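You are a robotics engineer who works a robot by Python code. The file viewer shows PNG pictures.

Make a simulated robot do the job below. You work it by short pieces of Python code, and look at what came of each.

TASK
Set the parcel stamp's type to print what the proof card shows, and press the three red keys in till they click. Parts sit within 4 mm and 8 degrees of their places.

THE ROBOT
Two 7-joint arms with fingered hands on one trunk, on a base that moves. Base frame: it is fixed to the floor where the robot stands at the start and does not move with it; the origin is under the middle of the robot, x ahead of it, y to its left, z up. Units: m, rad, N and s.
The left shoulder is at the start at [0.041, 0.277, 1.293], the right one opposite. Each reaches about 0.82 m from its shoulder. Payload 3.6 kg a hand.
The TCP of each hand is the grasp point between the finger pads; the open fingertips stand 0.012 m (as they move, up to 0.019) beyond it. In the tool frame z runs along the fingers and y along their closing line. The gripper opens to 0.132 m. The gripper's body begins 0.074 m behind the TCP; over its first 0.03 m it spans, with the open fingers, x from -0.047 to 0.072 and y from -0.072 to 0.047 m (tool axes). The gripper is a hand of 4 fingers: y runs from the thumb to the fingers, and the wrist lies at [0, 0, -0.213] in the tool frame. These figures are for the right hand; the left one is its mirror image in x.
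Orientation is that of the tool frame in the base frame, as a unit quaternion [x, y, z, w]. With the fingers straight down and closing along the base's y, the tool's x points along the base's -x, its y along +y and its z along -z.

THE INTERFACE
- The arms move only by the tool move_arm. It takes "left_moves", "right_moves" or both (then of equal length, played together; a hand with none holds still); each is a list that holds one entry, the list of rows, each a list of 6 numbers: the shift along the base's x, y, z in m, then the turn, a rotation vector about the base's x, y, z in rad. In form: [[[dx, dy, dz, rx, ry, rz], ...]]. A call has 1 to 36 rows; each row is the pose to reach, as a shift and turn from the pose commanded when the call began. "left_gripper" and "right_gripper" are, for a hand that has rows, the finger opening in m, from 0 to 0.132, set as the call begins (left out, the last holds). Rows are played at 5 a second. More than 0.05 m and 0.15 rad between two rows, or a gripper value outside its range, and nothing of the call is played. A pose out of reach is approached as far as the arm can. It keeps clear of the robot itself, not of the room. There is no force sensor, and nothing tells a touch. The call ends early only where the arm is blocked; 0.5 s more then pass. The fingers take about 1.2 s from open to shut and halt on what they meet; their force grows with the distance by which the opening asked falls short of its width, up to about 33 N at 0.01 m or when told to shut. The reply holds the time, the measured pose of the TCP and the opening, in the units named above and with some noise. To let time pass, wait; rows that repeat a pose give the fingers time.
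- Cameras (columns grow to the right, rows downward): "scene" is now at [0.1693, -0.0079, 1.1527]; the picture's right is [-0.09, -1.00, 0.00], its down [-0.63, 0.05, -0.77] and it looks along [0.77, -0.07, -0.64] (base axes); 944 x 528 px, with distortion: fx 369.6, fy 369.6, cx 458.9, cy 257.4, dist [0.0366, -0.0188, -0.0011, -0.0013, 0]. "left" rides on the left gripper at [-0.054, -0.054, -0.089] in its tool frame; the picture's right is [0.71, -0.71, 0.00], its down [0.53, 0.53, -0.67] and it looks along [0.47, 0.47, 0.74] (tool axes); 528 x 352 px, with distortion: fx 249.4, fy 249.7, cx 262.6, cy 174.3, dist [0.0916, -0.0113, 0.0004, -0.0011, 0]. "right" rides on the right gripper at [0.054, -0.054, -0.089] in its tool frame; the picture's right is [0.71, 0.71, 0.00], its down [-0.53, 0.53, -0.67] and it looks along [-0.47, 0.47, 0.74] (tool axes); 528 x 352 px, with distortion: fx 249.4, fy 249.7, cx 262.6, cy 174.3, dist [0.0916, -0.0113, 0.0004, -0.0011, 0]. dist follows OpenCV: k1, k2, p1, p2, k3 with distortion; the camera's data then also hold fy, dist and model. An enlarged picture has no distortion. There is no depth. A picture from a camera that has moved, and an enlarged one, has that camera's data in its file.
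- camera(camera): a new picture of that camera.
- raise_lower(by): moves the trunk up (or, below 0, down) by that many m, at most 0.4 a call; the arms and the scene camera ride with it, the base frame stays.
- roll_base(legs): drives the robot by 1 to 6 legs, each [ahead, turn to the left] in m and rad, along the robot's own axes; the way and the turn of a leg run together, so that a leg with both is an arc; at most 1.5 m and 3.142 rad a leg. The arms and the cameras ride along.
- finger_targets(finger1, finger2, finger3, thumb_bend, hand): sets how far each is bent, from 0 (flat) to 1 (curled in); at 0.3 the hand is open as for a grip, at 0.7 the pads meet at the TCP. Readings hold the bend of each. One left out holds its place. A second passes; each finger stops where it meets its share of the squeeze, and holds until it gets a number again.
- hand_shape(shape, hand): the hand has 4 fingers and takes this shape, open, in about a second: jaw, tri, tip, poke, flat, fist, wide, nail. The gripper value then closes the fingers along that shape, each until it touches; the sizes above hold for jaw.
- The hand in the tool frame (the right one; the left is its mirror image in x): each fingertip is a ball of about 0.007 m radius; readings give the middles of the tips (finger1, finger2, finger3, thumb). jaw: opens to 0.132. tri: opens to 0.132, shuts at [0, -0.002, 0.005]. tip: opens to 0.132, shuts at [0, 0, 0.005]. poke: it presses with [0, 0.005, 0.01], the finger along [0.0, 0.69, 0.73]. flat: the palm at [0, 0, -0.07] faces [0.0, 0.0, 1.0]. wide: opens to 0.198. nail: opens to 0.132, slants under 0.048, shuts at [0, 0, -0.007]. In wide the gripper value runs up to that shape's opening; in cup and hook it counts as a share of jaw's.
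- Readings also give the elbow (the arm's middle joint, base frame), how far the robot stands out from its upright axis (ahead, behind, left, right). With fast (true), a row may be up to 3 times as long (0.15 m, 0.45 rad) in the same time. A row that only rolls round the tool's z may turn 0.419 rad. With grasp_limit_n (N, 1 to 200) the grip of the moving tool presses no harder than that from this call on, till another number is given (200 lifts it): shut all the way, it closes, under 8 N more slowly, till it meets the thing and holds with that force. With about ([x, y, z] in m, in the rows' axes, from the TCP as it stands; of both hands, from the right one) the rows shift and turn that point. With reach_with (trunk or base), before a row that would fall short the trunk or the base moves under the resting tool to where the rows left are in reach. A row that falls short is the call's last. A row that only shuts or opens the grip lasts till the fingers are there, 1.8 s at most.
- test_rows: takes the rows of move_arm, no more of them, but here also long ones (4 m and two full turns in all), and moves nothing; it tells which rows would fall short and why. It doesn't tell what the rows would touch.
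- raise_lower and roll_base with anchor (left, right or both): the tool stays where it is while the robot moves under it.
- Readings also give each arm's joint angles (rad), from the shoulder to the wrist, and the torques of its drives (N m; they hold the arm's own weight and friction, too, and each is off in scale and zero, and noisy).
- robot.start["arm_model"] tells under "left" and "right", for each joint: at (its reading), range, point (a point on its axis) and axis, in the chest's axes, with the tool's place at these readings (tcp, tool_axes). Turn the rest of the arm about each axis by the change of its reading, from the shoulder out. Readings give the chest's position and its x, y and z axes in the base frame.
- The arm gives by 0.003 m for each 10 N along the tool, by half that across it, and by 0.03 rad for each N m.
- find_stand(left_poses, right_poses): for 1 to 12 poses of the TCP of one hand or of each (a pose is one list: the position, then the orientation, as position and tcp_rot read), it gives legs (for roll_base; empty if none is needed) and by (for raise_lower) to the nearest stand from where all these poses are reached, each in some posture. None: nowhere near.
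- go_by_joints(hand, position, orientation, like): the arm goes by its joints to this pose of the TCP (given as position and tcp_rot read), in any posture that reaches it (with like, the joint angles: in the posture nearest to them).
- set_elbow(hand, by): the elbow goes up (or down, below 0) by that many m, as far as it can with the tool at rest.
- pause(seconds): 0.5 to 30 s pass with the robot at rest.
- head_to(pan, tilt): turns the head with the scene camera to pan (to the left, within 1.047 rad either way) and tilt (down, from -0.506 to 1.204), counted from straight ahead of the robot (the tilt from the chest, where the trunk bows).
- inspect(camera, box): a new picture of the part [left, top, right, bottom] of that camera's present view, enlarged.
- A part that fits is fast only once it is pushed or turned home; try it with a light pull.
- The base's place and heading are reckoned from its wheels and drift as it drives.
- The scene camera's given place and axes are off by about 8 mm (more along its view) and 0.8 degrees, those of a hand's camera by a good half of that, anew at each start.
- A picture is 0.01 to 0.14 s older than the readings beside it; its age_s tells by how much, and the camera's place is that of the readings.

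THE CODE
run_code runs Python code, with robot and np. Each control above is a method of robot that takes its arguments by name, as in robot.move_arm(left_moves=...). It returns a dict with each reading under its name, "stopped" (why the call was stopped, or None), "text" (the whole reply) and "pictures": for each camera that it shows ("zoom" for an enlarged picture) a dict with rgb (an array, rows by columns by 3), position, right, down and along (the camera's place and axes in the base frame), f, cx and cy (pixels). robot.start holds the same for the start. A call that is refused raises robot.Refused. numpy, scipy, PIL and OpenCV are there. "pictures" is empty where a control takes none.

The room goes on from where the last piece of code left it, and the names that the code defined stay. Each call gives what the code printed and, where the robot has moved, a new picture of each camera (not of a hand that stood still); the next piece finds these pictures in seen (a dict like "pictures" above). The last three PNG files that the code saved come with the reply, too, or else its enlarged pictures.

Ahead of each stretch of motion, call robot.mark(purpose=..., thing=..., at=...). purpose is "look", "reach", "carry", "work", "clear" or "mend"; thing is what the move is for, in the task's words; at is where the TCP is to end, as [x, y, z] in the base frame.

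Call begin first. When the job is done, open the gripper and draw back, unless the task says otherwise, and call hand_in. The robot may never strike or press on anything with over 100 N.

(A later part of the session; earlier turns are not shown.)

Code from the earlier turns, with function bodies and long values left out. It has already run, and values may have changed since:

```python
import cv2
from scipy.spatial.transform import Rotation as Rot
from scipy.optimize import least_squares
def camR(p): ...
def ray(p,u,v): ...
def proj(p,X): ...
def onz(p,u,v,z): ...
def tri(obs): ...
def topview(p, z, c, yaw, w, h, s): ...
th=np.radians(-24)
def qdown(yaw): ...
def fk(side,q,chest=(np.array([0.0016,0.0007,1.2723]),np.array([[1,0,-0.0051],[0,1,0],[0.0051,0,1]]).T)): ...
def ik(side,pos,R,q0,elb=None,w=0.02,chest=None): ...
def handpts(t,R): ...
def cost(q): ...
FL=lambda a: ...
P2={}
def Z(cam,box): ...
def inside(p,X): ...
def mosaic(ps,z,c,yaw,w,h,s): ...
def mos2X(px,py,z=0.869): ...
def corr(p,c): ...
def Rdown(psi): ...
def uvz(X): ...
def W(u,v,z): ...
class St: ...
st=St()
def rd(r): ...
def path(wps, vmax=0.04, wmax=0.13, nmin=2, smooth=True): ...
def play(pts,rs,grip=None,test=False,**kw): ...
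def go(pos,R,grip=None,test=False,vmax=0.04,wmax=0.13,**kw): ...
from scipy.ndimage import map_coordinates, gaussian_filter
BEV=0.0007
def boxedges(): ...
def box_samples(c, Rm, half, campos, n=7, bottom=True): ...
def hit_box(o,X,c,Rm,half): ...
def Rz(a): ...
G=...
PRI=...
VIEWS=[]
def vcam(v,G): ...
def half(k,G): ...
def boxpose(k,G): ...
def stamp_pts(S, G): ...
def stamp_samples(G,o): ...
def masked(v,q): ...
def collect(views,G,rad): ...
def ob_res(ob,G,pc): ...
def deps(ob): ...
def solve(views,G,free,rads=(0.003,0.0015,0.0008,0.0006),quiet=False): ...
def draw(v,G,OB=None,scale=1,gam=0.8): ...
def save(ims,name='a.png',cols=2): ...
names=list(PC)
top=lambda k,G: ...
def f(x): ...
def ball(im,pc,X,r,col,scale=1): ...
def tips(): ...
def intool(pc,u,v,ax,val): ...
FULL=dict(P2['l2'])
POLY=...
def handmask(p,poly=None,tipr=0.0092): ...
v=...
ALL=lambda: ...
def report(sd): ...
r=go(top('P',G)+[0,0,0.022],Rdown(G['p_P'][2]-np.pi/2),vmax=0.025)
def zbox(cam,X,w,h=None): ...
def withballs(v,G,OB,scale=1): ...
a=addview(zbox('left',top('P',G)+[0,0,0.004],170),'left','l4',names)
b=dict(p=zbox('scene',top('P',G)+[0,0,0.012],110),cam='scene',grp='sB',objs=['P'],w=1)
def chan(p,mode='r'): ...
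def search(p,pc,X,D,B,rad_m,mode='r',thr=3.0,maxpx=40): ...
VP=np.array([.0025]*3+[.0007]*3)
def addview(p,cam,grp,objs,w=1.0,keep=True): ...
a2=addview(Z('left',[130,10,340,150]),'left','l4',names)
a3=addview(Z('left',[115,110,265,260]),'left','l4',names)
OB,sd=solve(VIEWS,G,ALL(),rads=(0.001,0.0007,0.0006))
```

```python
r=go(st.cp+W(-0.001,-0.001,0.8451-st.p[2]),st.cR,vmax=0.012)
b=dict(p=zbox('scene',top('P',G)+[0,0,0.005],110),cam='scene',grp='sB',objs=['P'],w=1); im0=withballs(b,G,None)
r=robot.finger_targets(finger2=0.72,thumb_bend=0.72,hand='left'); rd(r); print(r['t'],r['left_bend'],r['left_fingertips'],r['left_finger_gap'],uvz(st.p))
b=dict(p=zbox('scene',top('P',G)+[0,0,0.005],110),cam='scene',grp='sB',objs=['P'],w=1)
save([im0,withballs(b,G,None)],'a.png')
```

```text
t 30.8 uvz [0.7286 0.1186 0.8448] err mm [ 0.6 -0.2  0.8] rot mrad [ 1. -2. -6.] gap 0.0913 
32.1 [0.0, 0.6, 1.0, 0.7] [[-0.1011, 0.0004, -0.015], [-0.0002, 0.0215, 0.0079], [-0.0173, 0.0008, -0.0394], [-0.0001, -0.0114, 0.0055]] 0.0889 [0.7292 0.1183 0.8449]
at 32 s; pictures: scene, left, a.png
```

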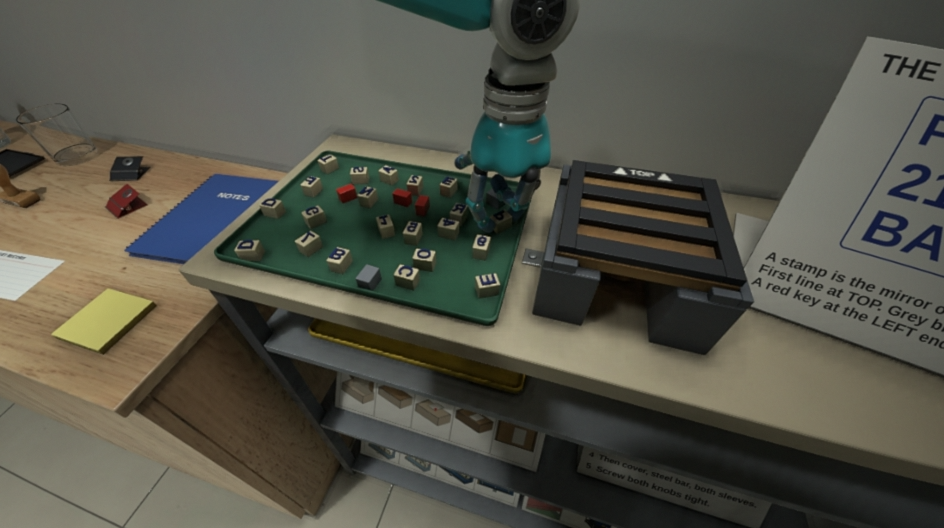

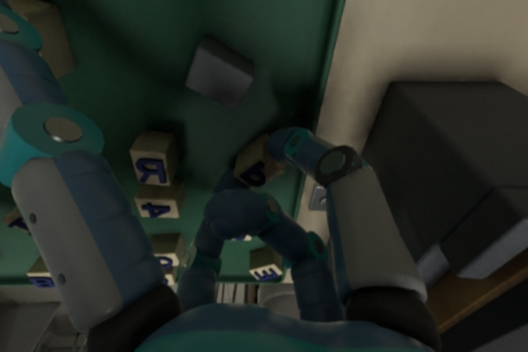

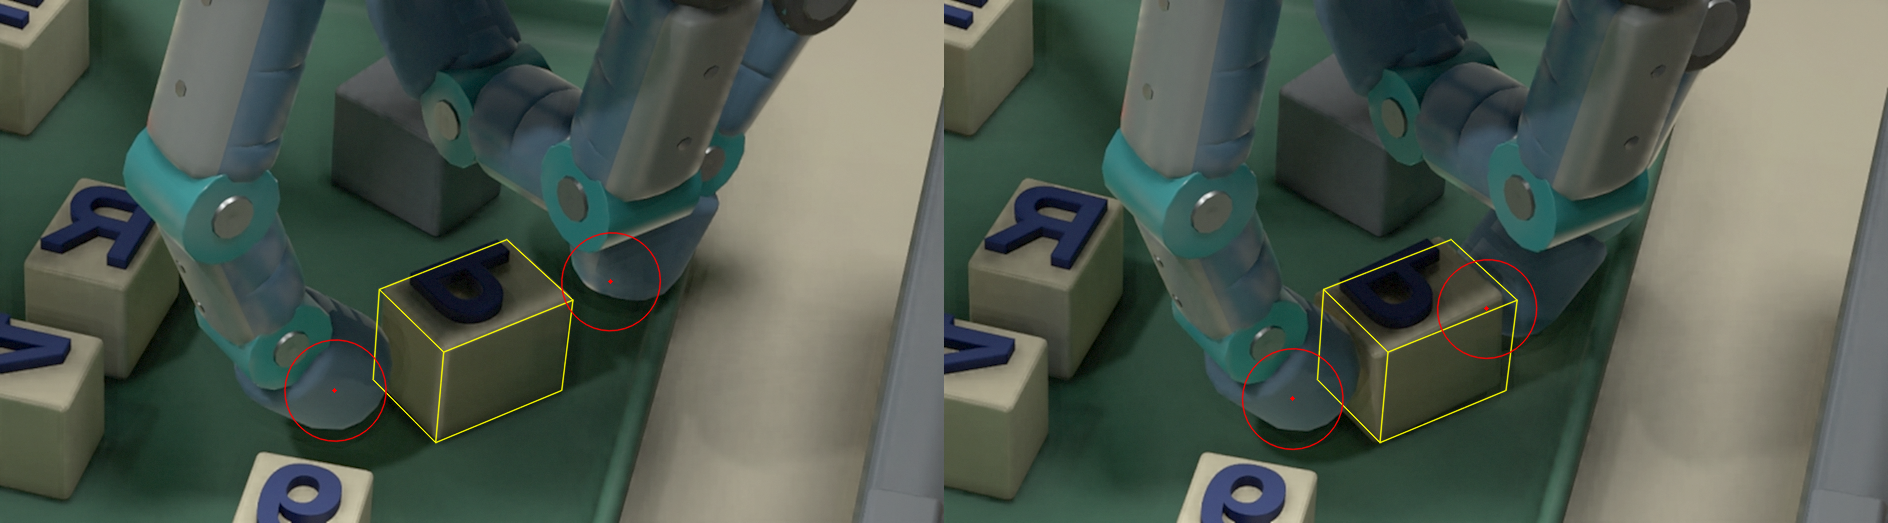

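```python
r=robot.pause(seconds=0.8); rd(r); print(r['t'],r['left_bend'],r['left_fingertips'],r['left_finger_gap'],uvz(st.p),r['left_joint torques'])
b=dict(p=zbox('scene',top('P',G)+[0,0,0.005],110),cam='scene',grp='sB',objs=['P'],w=1)
a=addview(Z('left',[200,105,340,200]),'left','l5',['P'],keep=False)
save([withballs(a,G,None,1.5),withballs(b,G,None)],'a.png')
```

```text
32.9 [0.0, 0.57, 1.0, 0.7] [[-0.1011, 0.0004, -0.015], [0.0006, 0.0247, 0.0103], [-0.0173, 0.0008, -0.0394], [0.0001, -0.0051, 0.0031]] 0.0879 [0.7293 0.1191 0.8456] [10.46, 3.82, 3.94, 0.39, 0.1, 0.31, 0.02]
at 33 s; pictures: scene, a.png
```

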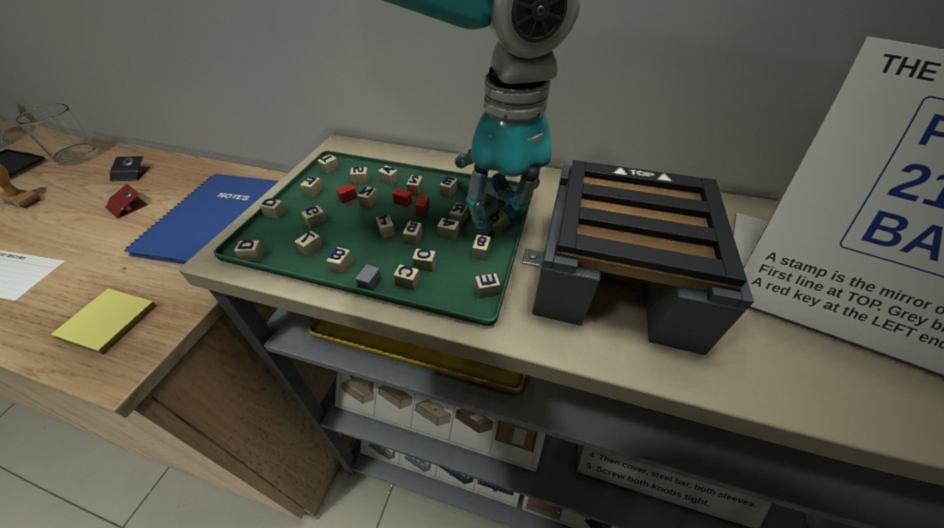

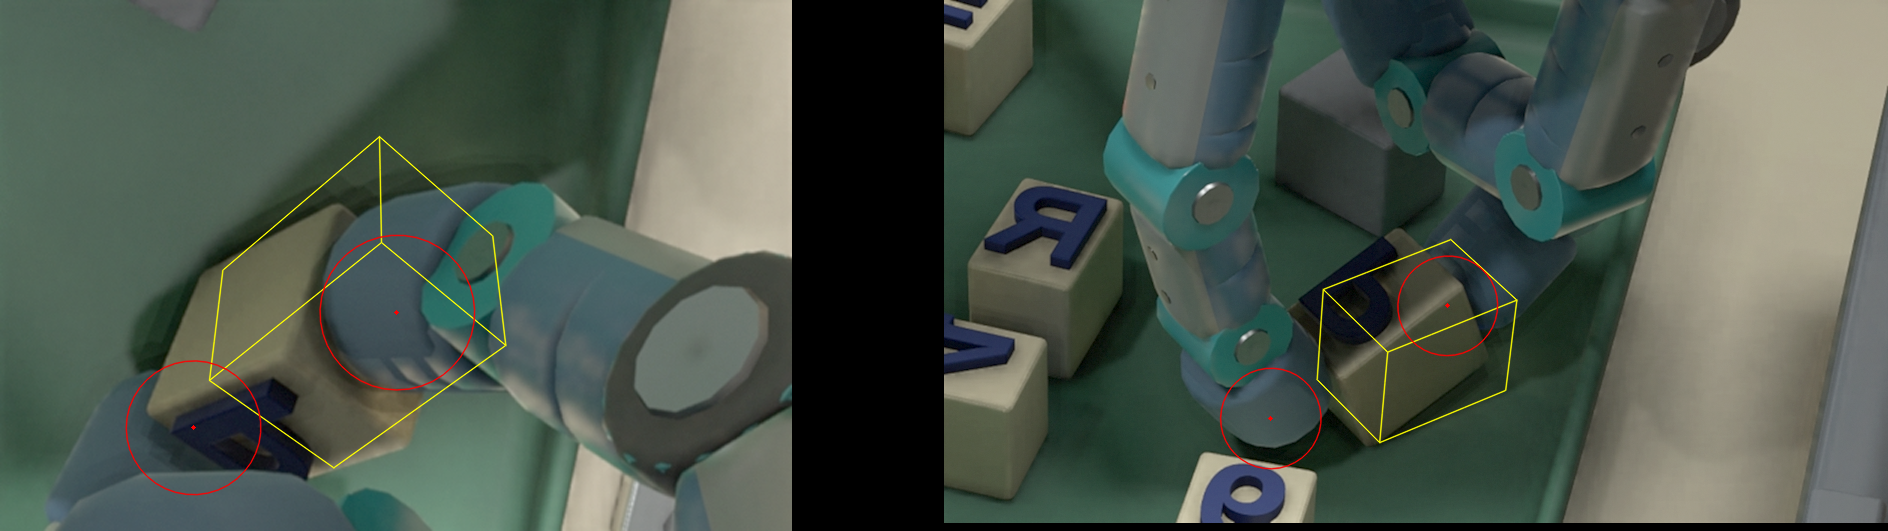

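```python
robot.mark(purpose='mend',thing='type piece P (tilted in the pinch)',at=FL(st.p+[0,0,0.005]))
r=robot.finger_targets(finger2=0.57,thumb_bend=0.6,hand='left'); rd(r); print(r['t'],r['left_bend'],r['left_fingertips'],uvz(st.p))
r=go(st.cp+[0,0,0.005],st.cR); print(r['left_bend'],r['left_fingertips'])
b=dict(p=zbox('scene',top('P',G)+[0,0,0.005],110),cam='scene',grp='sB',objs=['P'],w=1)
a=addview(Z('left',[200,105,340,200]),'left','l5',['P'],keep=False)
save([withballs(a,G,None,1.5),withballs(b,G,None)],'a.png')
```

```text
34.1 [0.0, 0.53, 1.0, 0.61] [[-0.1011, 0.0004, -0.015], [-0.0001, 0.0324, 0.0091], [-0.0173, 0.0008, -0.0394], [-0.0009, -0.0201, 0.0052]] [0.7292 0.1188 0.8445]
t 35.0 uvz [0.7289 0.119  0.85  ] err mm [0.9 0.1 1. ] rot mrad [-2. -1. -6.] gap 0.0906 
[0.0, 0.55, 1.0, 0.6] [[-0.1011, 0.0004, -0.015], [-0.0005, 0.0312, 0.0058], [-0.0173, 0.0008, -0.0394], [-0.0003, -0.0234, 0.0046]]
at 35 s; pictures: scene, left, a.png
```

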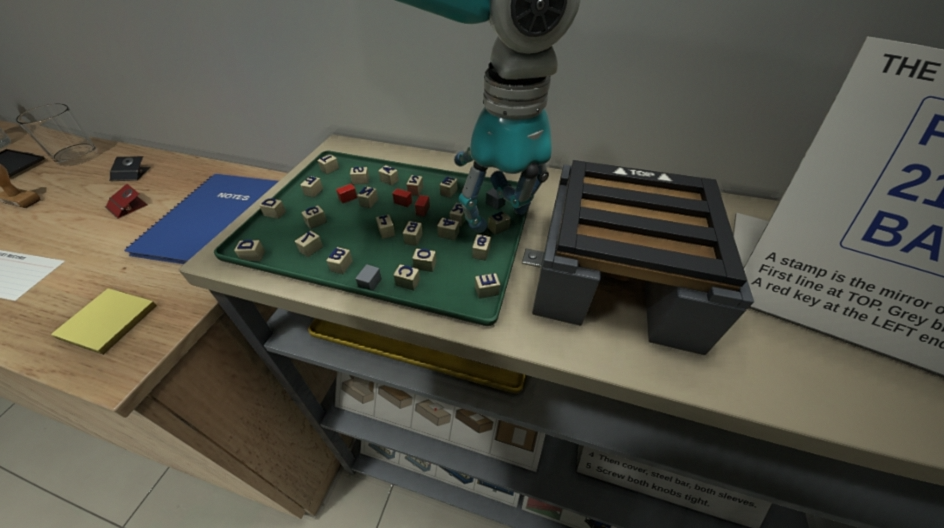

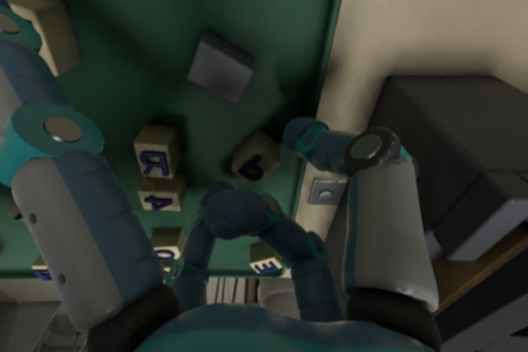

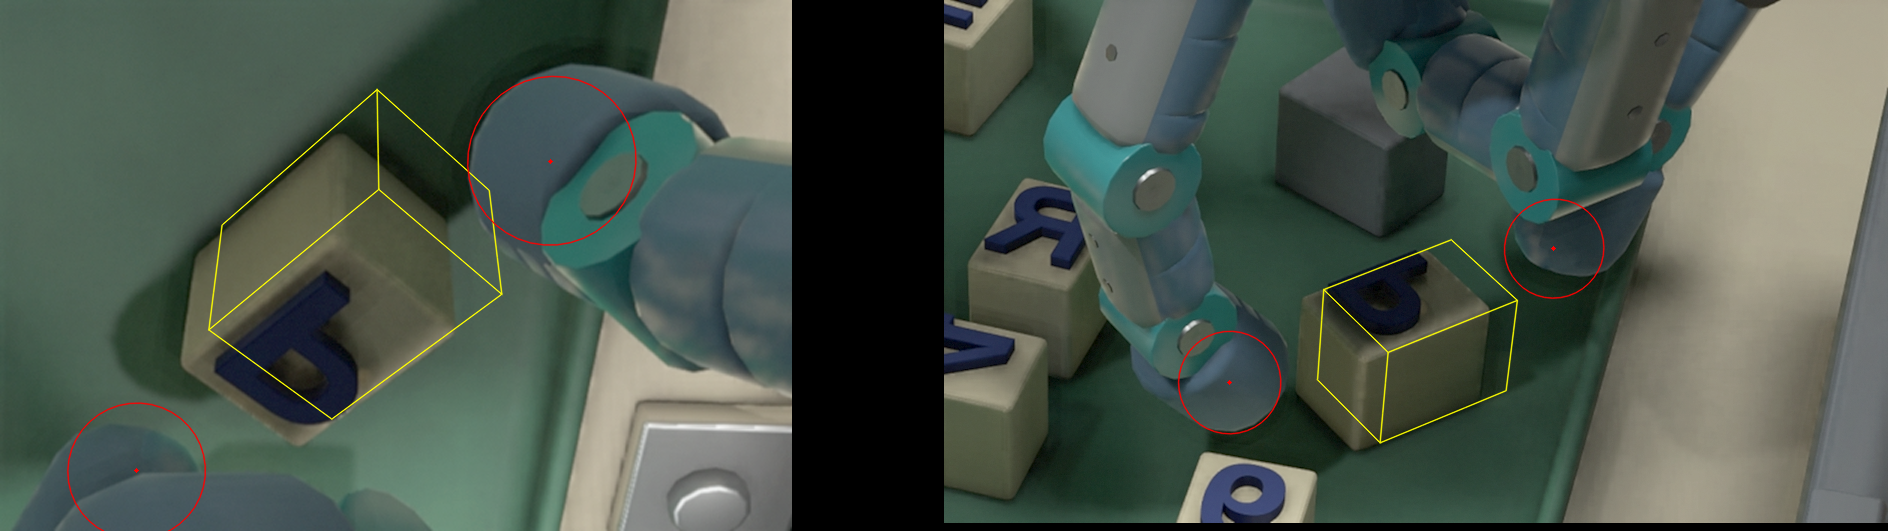

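```python
for v in VIEWS:
    if 'P' in v['objs']: v['objs'].remove('P')
a['mask']=handmask(a['p'],POLY[1:])
G['p_P'][:2]+=0.0043*np.array([np.cos(G['p_P'][2]),np.sin(G['p_P'][2])])
OB,sd=solve([b],G,['p_P'],rads=(0.002,0.001,0.0006)); print(uvz(top('P',G)),np.degrees(G['p_P'][2]-th))
a['objs']=['P','9']
a4=addview(Z('left',[125,20,345,230]),'left','l5',['P','R','4','g1'],keep=False)
OB,sd=solve([a,a4],G,['v_l5'],rads=(0.002,0.001,0.0006)); print(G['v_l5']*1e3)
def truepose(grp,G):
    # hand pose corrected by the per-view camera correction
    p0=corr(dict(position=st.p+st.R.apply([-0.054,-0.054,-0.089]),**dict(zip(('right','down','along'),CAMAX@st.R.as_matrix().T))),G['cal_left'])
    p1=corr(dict(position=st.p+st.R.apply([-0.054,-0.054,-0.089]),**dict(zip(('right','down','along'),CAMAX@st.R.as_matrix().T))),G['cal_left']+G['v_'+grp])
    dR=camR(p1).T@camR(p0); return p1['position']+dR@(st.p-p0['position']),Rot.from_matrix(dR)*st.R
CAMAX=camR(a['p'])@st.R.as_matrix(); print(CAMAX, st.R.inv().apply(a['p']['position']-st.p))
tp,tR=truepose('l5',G); print(uvz(tp),uvz(st.p), 'piece in tool',tR.inv().apply(top('P',G)-tp)*1e3)
d=top('P',G)-[0,0,0.0003]-tp
r=go(st.cp+d,Rdown(G['p_P'][2]-np.pi/2))
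r=robot.finger_targets(finger2=0.62,thumb_bend=0.615,hand='left'); rd(r); print(r['t'],r['left_bend'],r['left_fingertips'],uvz(st.p))
r=robot.finger_targets(finger2=0.665,thumb_bend=0.66,hand='left'); rd(r); print(r['t'],r['left_bend'],r['left_fingertips'],uvz(st.p))
b=dict(p=zbox('scene',top('P',G)+[0,0,0.005],110),cam='scene',grp='sB',objs=['P'],w=1)
a=addview(Z('left',[200,105,340,200]),'left','l6',['P'],keep=False)
save([withballs(a,G,None,1.5),withballs(b,G,None)],'a.png')
```

```text
n 45 median |r| 0.52 inl 0.8
[0.7266 0.1221 0.8461] 137.31138988109933
n 184 median |r| 0.75 inl 0.83
[-0.3506 -1.6577 -3.2571  0.0861 -0.5618 -1.1393]
[[ 0.7063 -0.708   0.001 ]
 [ 0.5278  0.5256 -0.6672]
 [ 0.4718  0.4718  0.7449]] [-0.0525 -0.0529 -0.0894]
[0.7302 0.1187 0.8504] [0.7289 0.119  0.85  ] piece in tool [-0.0102  4.9725  4.3071]
t 35.7 uvz [0.7246 0.1231 0.8439] err mm [ 0.1  0.8 -0.5] rot mrad [-0. -3.  0.] gap 0.0906 
36.8 [0.0, 0.61, 1.0, 0.6] [[-0.1011, 0.0004, -0.015], [0.0002, 0.0224, 0.007], [-0.0173, 0.0008, -0.0394], [0.0001, -0.0215, 0.0052]] [0.7249 0.1231 0.8441]
38.1 [0.0, 0.6, 1.0, 0.7] [[-0.1011, 0.0004, -0.015], [0.0003, 0.0213, 0.007], [-0.0173, 0.0008, -0.0394], [0.0, -0.0113, 0.0045]] [0.7255 0.1205 0.8451]
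at 38 s; pictures: scene, left, a.png
```

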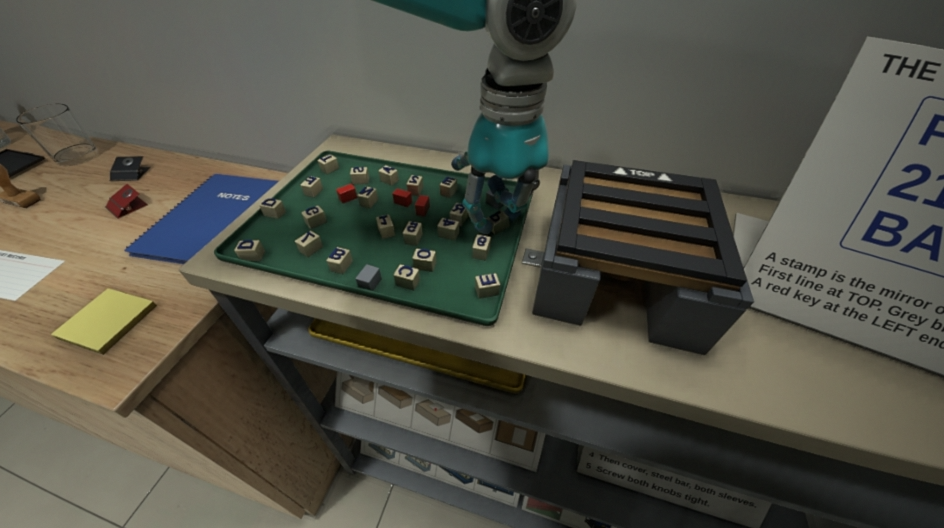

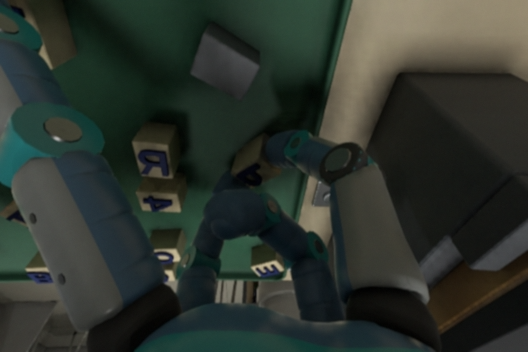

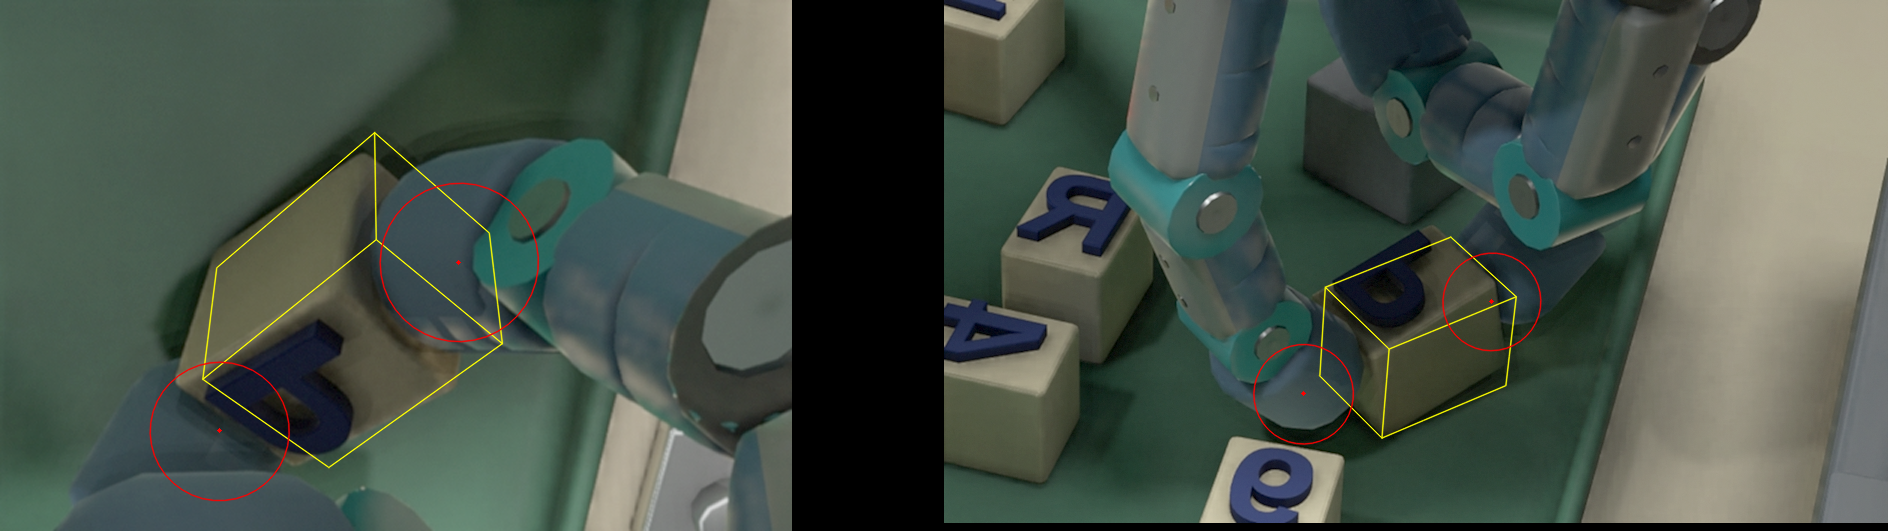

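```python
robot.mark(purpose='carry',thing='type piece P',at=FL(W(0.729,-0.06,0.93)))
r=go(st.cp+[0,0,0.045],st.cR,vmax=0.012); print(r['left_bend'],r['left_fingertips'])
b=dict(p=zbox('scene',st.p+[0,0,-0.005],110),cam='scene',grp='sB',objs=[],w=1)
a=addview(Z('left',[190,105,330,200]),'left','l7',[],keep=False)
save([withballs(a,G,None,1.5),withballs(b,G,None)],'a.png')
```

```text
t 39.3 uvz [0.7241 0.1219 0.8889] err mm [-0.3 -0.4 -0.5] rot mrad [-2. -1. -2.] gap 0.0891 
[0.0, 0.62, 1.0, 0.65] [[-0.1011, 0.0004, -0.015], [-0.0001, 0.0178, 0.0079], [-0.0173, 0.0008, -0.0394], [-0.0005, -0.0152, 0.0036]]
at 39 s; pictures: scene, left, a.png
```

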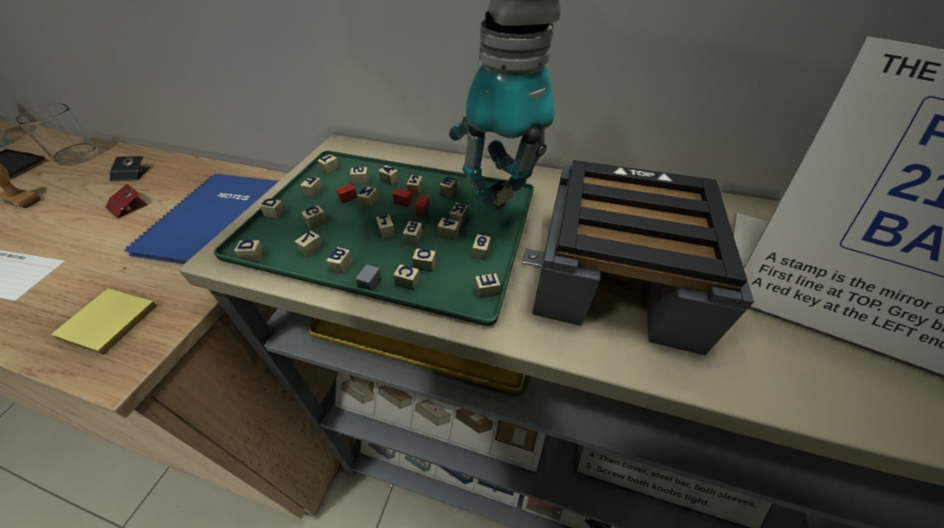

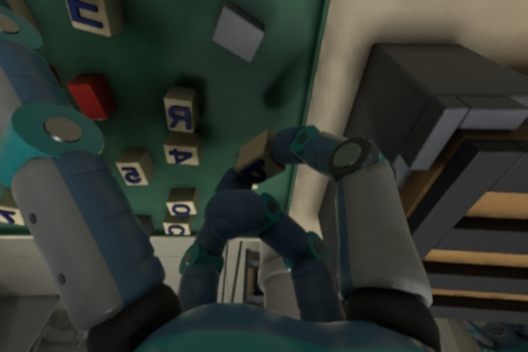

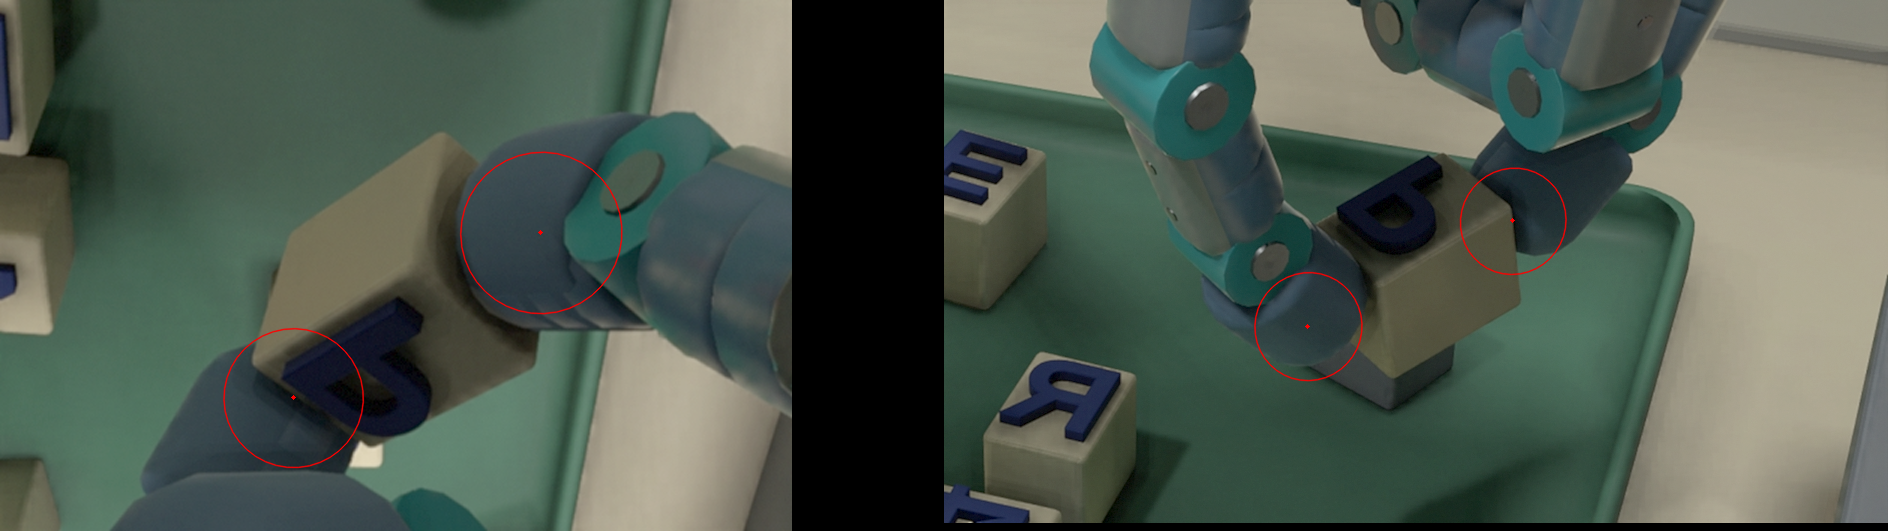

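```python
G['p_Ph']=np.r_[st.p-[0,0,0.006],G['p_P'][2],0,0]
oa=[((1,-1,1),(255,360)),((-1,-1,1),(413,272)),((-1,1,1),(537,362)),((1,1,1),(375,445)),((1,-1,-1),(290,235)),((-1,-1,-1),(440,132))]
ob_=[((1,-1,1),(1318,217)),((-1,-1,1),(1443,153)),((-1,1,1),(1510,207)),((1,1,1),(1378,275)),((1,1,-1),(1392,378)),((-1,1,-1),(1520,300))]
def f(x):
    G2=dict(G);G2['p_Ph']=x; c,Rm,h=boxpose('Ph',G2); h=h-0.0003; e=[]
    for s_,q in oa: e+=list(proj(vcam(a,G),c+Rm@(h*s_))[0]-np.array(q)/1.5)
    for s_,q in ob_: e+=list(proj(vcam(b,G),c+Rm@(h*s_))[0]-np.array(q)+[944,0])
    return e
s=least_squares(f,G['p_Ph']); G['p_Ph']=s.x; print(np.round(s.fun,1))
a['objs']=['Ph'];b['objs']=['Ph'];a['n']=b['n']=12;a['mask']=None
OB,sd=solve([a,b],G,['p_Ph','v_l7'],rads=(0.001,0.0006)); print(G['v_l7']*1e3)
def inhand(k,grp):
    tp,tR=truepose(grp,G); c,Rm,h=boxpose(k,G)
    pos=tR.inv().apply(c-tp); Rr=tR.inv()*Rot.from_matrix(Rm)
    nom=Rot.from_matrix(np.array([[0,1,0],[1,0,0],[0,0,-1]]).T)
    if Rr.apply([1,0,0])[1]<0: nom=nom*Rot.from_euler('z',np.pi)
    print('in hand mm',np.round(pos*1e3,1),'turn about tool xyz deg',np.round(np.degrees((Rr*nom.inv()).as_rotvec()),1))
    return pos,Rr
inhand('Ph','l7')
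save([draw(a,G,OB,1.5,0.65),draw(b,G,OB,1,0.65)],'a.png')
```

```text
[ 0.5  1.4  4.6 -7.3  3.8 -0.5  0.3  1.5  0.1  3.2  3.   1.5 -7.1  5.6 -0.2 -3.7  0.9 -0.8 -1.3  6.8 -3.5 -6.7 -1.4 -3. ]
n 115 median |r| 0.83 inl 0.78
[ 0.2532 -1.1277  0.2267  0.7224  0.0682  0.2927]
in hand mm [-2.6 -0.4  6. ] turn about tool xyz deg [10.4  0.  -1.4]
at 39 s; pictures: a.png
```

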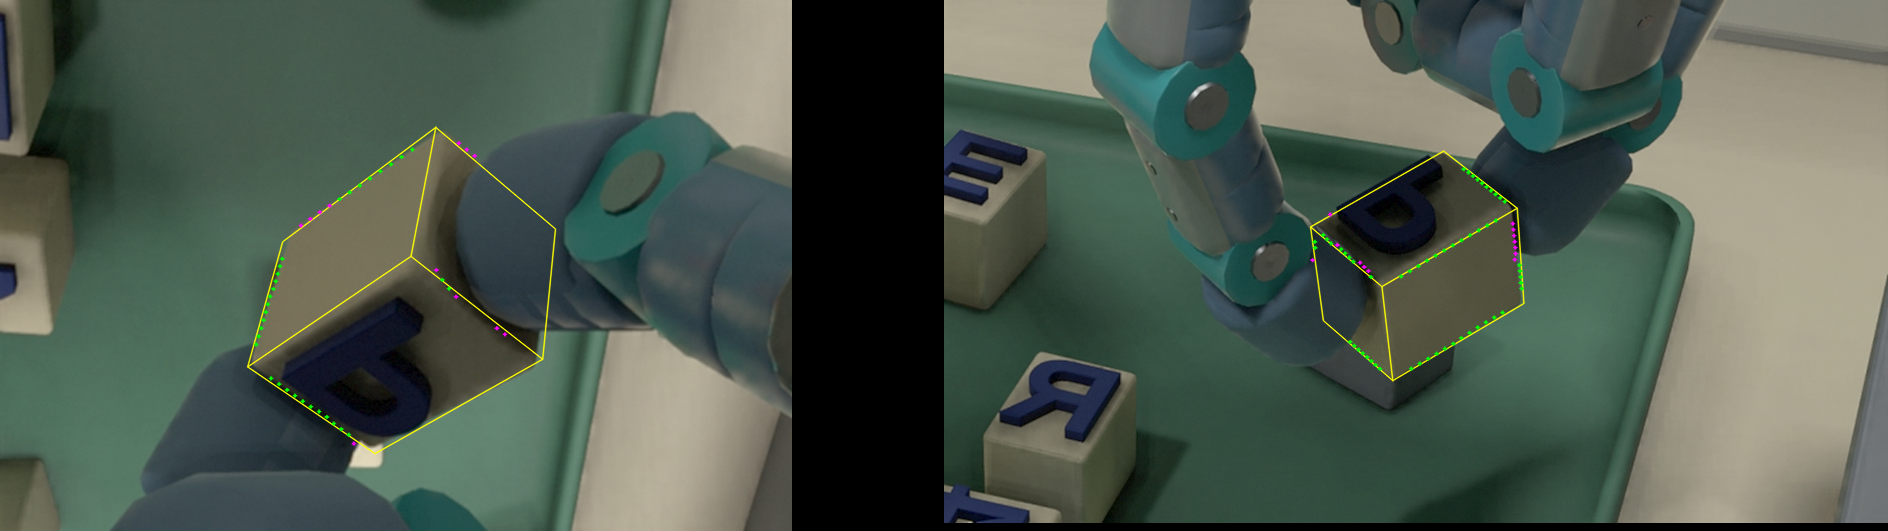

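```python
def collect(views,G,rad):
    OB=[]
    for v in views:
        pc=vcam(v,G); o=pc['position']; boxes={k:boxpose(k,G) for k in v['objs'] if k!='stamp'}
        for k in v['objs']:
            if k=='stamp':
                S,D,B=stamp_samples(G,o); X=stamp_pts(S,G); N=None; mode='w'
            else:
                c,Rm,h=boxes[k]
                if (c-o)@np.array(pc['along'])<0.02 or inside(pc,c)[0]<-30: continue
                S,N,D,B,I=box_samples(c,Rm,h,o,n=v.get('n',7),bottom=v.get('bottom',True)); X=c+(S*(h-BEV)+BEV*N)@Rm.T; D=D@Rm.T;B=B@Rm.T; mode='r'
            q,n,ok,sc=search(v['p'],pc,X,D,B,rad,mode)
            if k!='stamp' and v.get('anypol'):
                # choose polarity per edge from the wider profile
                im=chan(v['p'],'r'); q0=proj(pc,X); dd=np.clip(np.median(sc)*max(0.0009,rad*0.8),3,14)
                df=map_coordinates(im,(q0+n*dd).T[::-1],order=1,mode='nearest')-map_coordinates(im,(q0-n*dd).T[::-1],order=1,mode='nearest')
                q2,n2,ok2,_=search(v['p'],pc,X,D,-B,rad,mode); fl=df<0
                q[fl]=q2[fl]; ok[fl]=ok2[fl]; ok&=np.abs(df)>5
            ok&=~masked(v,q)
            for cpos,rr in v.get('balls',[]):
                d=X-o; L_=np.linalg.norm(d,axis=1); d=d/L_[:,None]; t=(cpos-o)@d.T
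                ok&=~((np.linalg.norm(cpos-o-d*t[:,None],axis=1)<rr)&(t<L_+0.002))
            for j,(c2,R2,h2) in boxes.items():
                if j!=k and (k=='stamp' or np.linalg.norm(c2-c)<0.06): ok&=~hit_box(o,X,c2+[0,0,0.001],R2,h2+[0.0007,0.0007,0.002])
            if k!='stamp':
                if k[0] not in 'Kg': ok&=~(hit_box(o,X+(o-X)*0.002,c+Rm[:,2]*(h[2]+0.0013),Rm,np.array([0.0078,0.0068,0.0010]))&(S[:,2]==1)&(I==0))
                x=G['stamp']; loc=(X-np.array([x[0],x[1],x[3]]))@Rz(x[2])
                ok&=~((np.abs(loc[:,0])<0.07)&(np.abs(loc[:,1])<0.07)&(loc[:,2]<0.0005))
            if ok.sum()>0: OB.append(dict(v=v,k=k,S=S[ok],N=None if N is None else N[ok],q=q[ok],n=n[ok],sig=np.hypot(0.35,sc[ok]*0.00012)))
    return OB
def fingerballs(tp=None,tR=None):
    tp=st.p if tp is None else tp; tR=st.R if tR is None else tR; out=[]
    T=np.array(st.r['left_fingertips'])
    for i,sg in ((1,1),(3,-1)):
        t=T[i]
        for d,rr in [((0,0.002,-0.001),0.0085),((0,0.006,-0.005),0.0102),((0,0.011,-0.010),0.0102),((0,0.015,-0.018),0.0095),((0,0.02,-0.027),0.0095),((0,0.025,-0.035),0.0105),((0,0.028,-0.043),0.0115),((0,0.027,-0.055),0.011),((0,0.026,-0.068),0.011)]:
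            out.append((tp+tR.apply(t+np.array(d)*[1,sg,1]),rr))
    return out
for v in (a,b): v['anypol']=True; v['balls']=fingerballs()
OB,sd=solve([a,b],G,['p_Ph','v_l7'],rads=(0.0012,0.0008,0.0006)); print(G['v_l7']*1e3)
HP,HR=inhand('Ph','l7')
save([draw(a,G,OB,1.5,0.65),draw(b,G,OB,1,0.65)],'b.png')
def slot(k,bpos,h):
    # centre of a piece in groove k, bpos from the right end, bottom h above the ribs
    x=G['stamp']; Lg,Wg,pit,dep=G['sdim']
    return np.array([x[0],x[1],x[3]])+Rz(x[2])@np.array([k*pit,-Lg/2+bpos,h+G['dim'][2]/2]),Rot.from_euler('z',x[2])
def handfor(c,Rp,HP,HR):
    R=Rp*HR.inv(); return c-R.apply(HP),R
def yaw_of(R): y=R.apply([0,1,0]); return np.arctan2(-y[0],y[1])
def arc(p1,R1,dpsi=None,h0=0.03,h1=0.03,ztr=None,r0=0.12,r1=0.9,vmax=0.04,wmax=0.14,wps=None):
    p0=st.cp.copy(); R0=st.cR
    y0,y1=yaw_of(R0),yaw_of(R1); d=(y1-y0+np.pi)%(2*np.pi)-np.pi
    if dpsi is not None: d+=2*np.pi*np.round((dpsi-d)/(2*np.pi))
    T0=Rdown(y0).inv()*R0; T1=Rdown(y1).inv()*R1; dT=(T0.inv()*T1).as_rotvec()
    ztr=max(p0[2]+h0,p1[2]+h1) if ztr is None else ztr
    way=[p0,np.r_[p0[:2],ztr]]+list(wps or [])+[np.r_[p1[:2],ztr],p1]
    pts=np.array(way)
    # dense polyline, corners rounded
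    L=np.r_[0,np.cumsum(np.linalg.norm(np.diff(pts,axis=0),axis=1)+1e-9)]; s=np.arange(0,L[-1],0.0005); s=np.r_[s,L[-1]]
    D=np.c_[[np.interp(s,L,pts[:,i]) for i in range(3)]].T
    from scipy.ndimage import gaussian_filter1d
    n=len(D); pad=min(n-1,120); E=np.r_[2*D[0]-D[pad:0:-1],D,2*D[-1]-D[-2:-pad-2:-1]]; D=gaussian_filter1d(E,20,axis=0)[pad:pad+n]; D[0]=p0; D[-1]=p1
    s0=min(0.022,L[1]); s1=L[-1]-min(0.012,L[-1]-L[-2]); f=np.clip((s-s0)/max(s1-s0,1e-6),0,1); f=0.6*f+0.4*f*f*(3-2*f)
    ds=np.linalg.norm(np.diff(D,axis=0),axis=1); vl=np.minimum(vmax,0.008+0.6*np.minimum(s,L[-1]-s))[1:]
    tt=np.r_[0,np.cumsum(np.maximum(ds/vl,np.diff(f)*np.hypot(abs(d),np.linalg.norm(dT))/wmax))]; N=max(int(np.ceil(tt[-1])),2)
    ts=np.linspace(0,tt[-1],N+1)[1:]; P=np.c_[[np.interp(ts,tt,D[:,i]) for i in range(3)]].T; F=np.interp(ts,tt,f)
    return list(P),[Rdown(y0+d*k)*T0*Rot.from_rotvec(dT*k) for k in F]
p1,R1=handfor(*slot(1,G['dim'][1]/2+0.001,0.005),HP,HR); print(uvz(p1),np.degrees(yaw_of(R1)))
pts,rs=arc(p1,R1,ztr=0.965); print(len(pts)); print(play(pts,rs,test=True)['text'])
print(np.round([np.r_[uvz(p),np.degrees(yaw_of(R))] for p,R in zip(pts,rs)],3)[::2])
```

```text
n 89 median |r| 0.51 inl 0.78
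[ 0.3234 -0.2021  0.1207  0.1758  0.0421  0.1827]
in hand mm [-2.6 -0.6  5.7] turn about tool xyz deg [11.4 -3.2 -0.1]
[ 0.7278 -0.0603  0.9352] -114.89777436815965
21
every row is in reach
left fingertips at the last pose, as now bent (base frame): [[0.596, -0.442, 0.944], [0.658, -0.358, 0.931], [0.626, -0.365, 0.972], [0.628, -0.345, 0.928]]
[[   0.724    0.122    0.9     23.311]
 [   0.724    0.122    0.937   13.332]
 [   0.725    0.117    0.962   -1.91 ]
 [   0.725    0.094    0.965  -17.161]
 [   0.725    0.069    0.965  -32.419]
 [   0.726    0.046    0.965  -47.685]
 [   0.726    0.022    0.965  -62.959]
 [   0.727   -0.002    0.965  -78.241]
 [   0.727   -0.029    0.965  -93.532]
 [   0.728   -0.057    0.96  -108.83 ]
 [   0.728   -0.06     0.935 -114.898]]
at 39 s; pictures: scene, b.png
```

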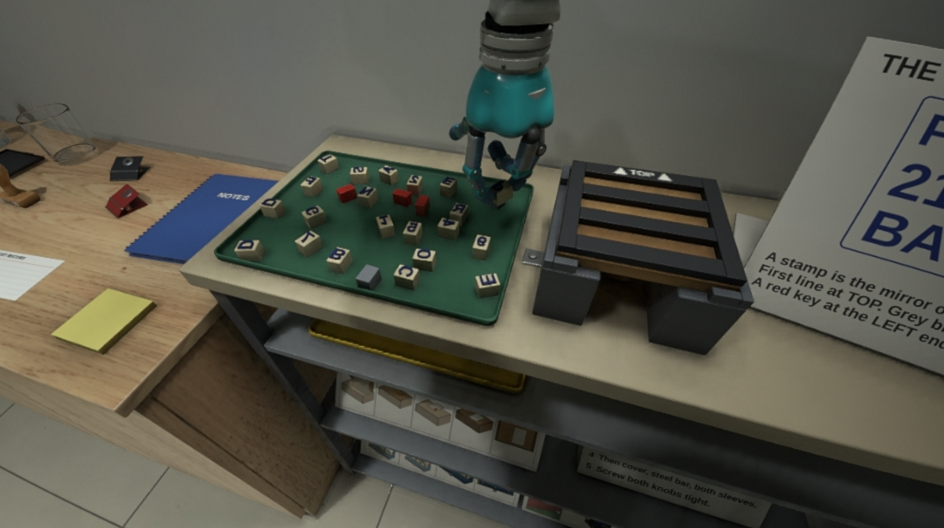

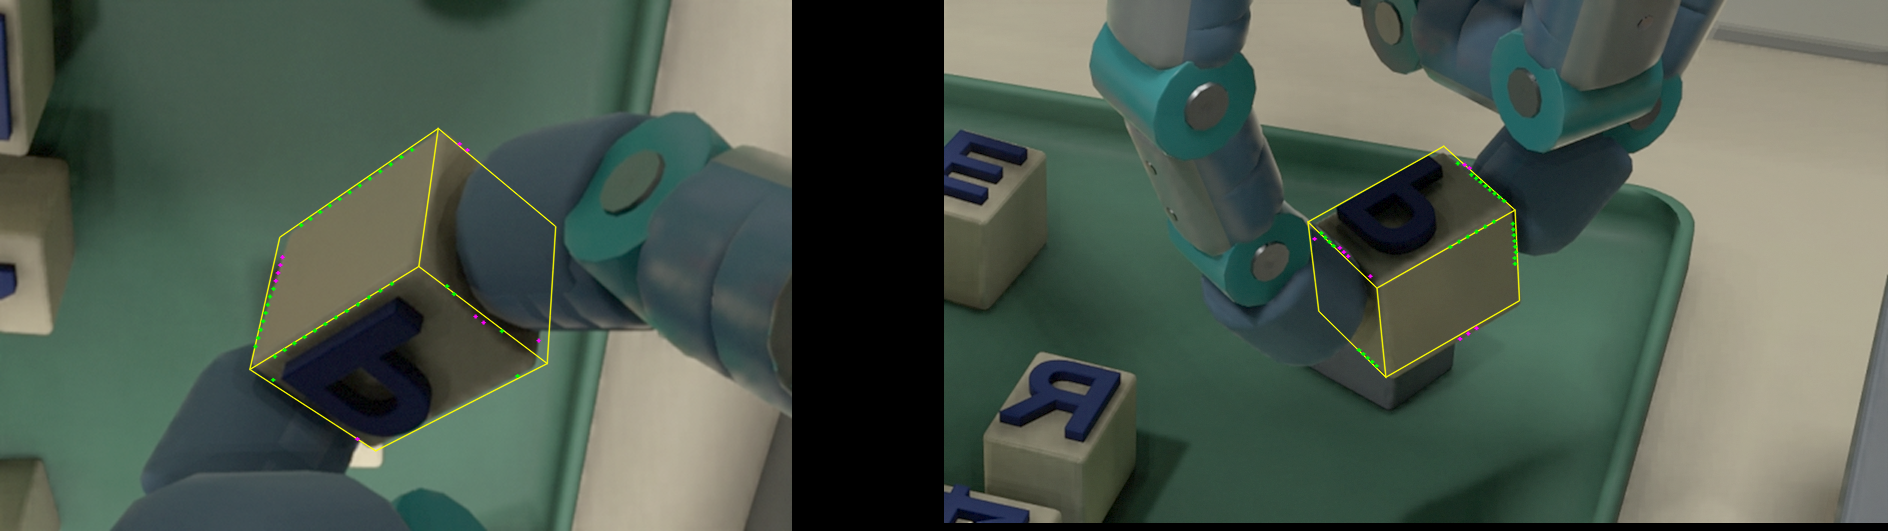

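```python
HR=Rot.from_euler('y',np.radians(1.6))*HR
p1,R1=handfor(*slot(1,G['dim'][1]/2+0.001,0.005),HP,HR)
r=play(*arc(p1,R1,ztr=0.965)); print(r['left_bend'],r['left_fingertips'],r['left_joint angles'],r['chest position'])
sa=Z('left',[190,90,340,190]); sb=zbox('scene',st.p+[0,0,-0.008],100)
save([cv2.resize((255*(sa['rgb']/255.)**.65).astype(np.uint8),None,fx=1.5,fy=1.5),(255*(sb['rgb']/255.)**.65).astype(np.uint8)],'a.png')
```

```text
t 44.0 uvz [ 0.7282 -0.0601  0.9367] err mm [ 0.4 -0.   1.6] rot mrad [ 0. -0. -1.] gap 0.089 
[0.0, 0.62, 1.0, 0.65] [[-0.1011, 0.0004, -0.015], [-0.0001, 0.0178, 0.0079], [-0.0173, 0.0008, -0.0394], [-0.0006, -0.0146, 0.0048]] [1.433, 0.134, -1.508, 1.005, -1.824, 1.274, -1.782] [0.2154, -0.051, 1.2733]
at 44 s; pictures: scene, left, a.png
```

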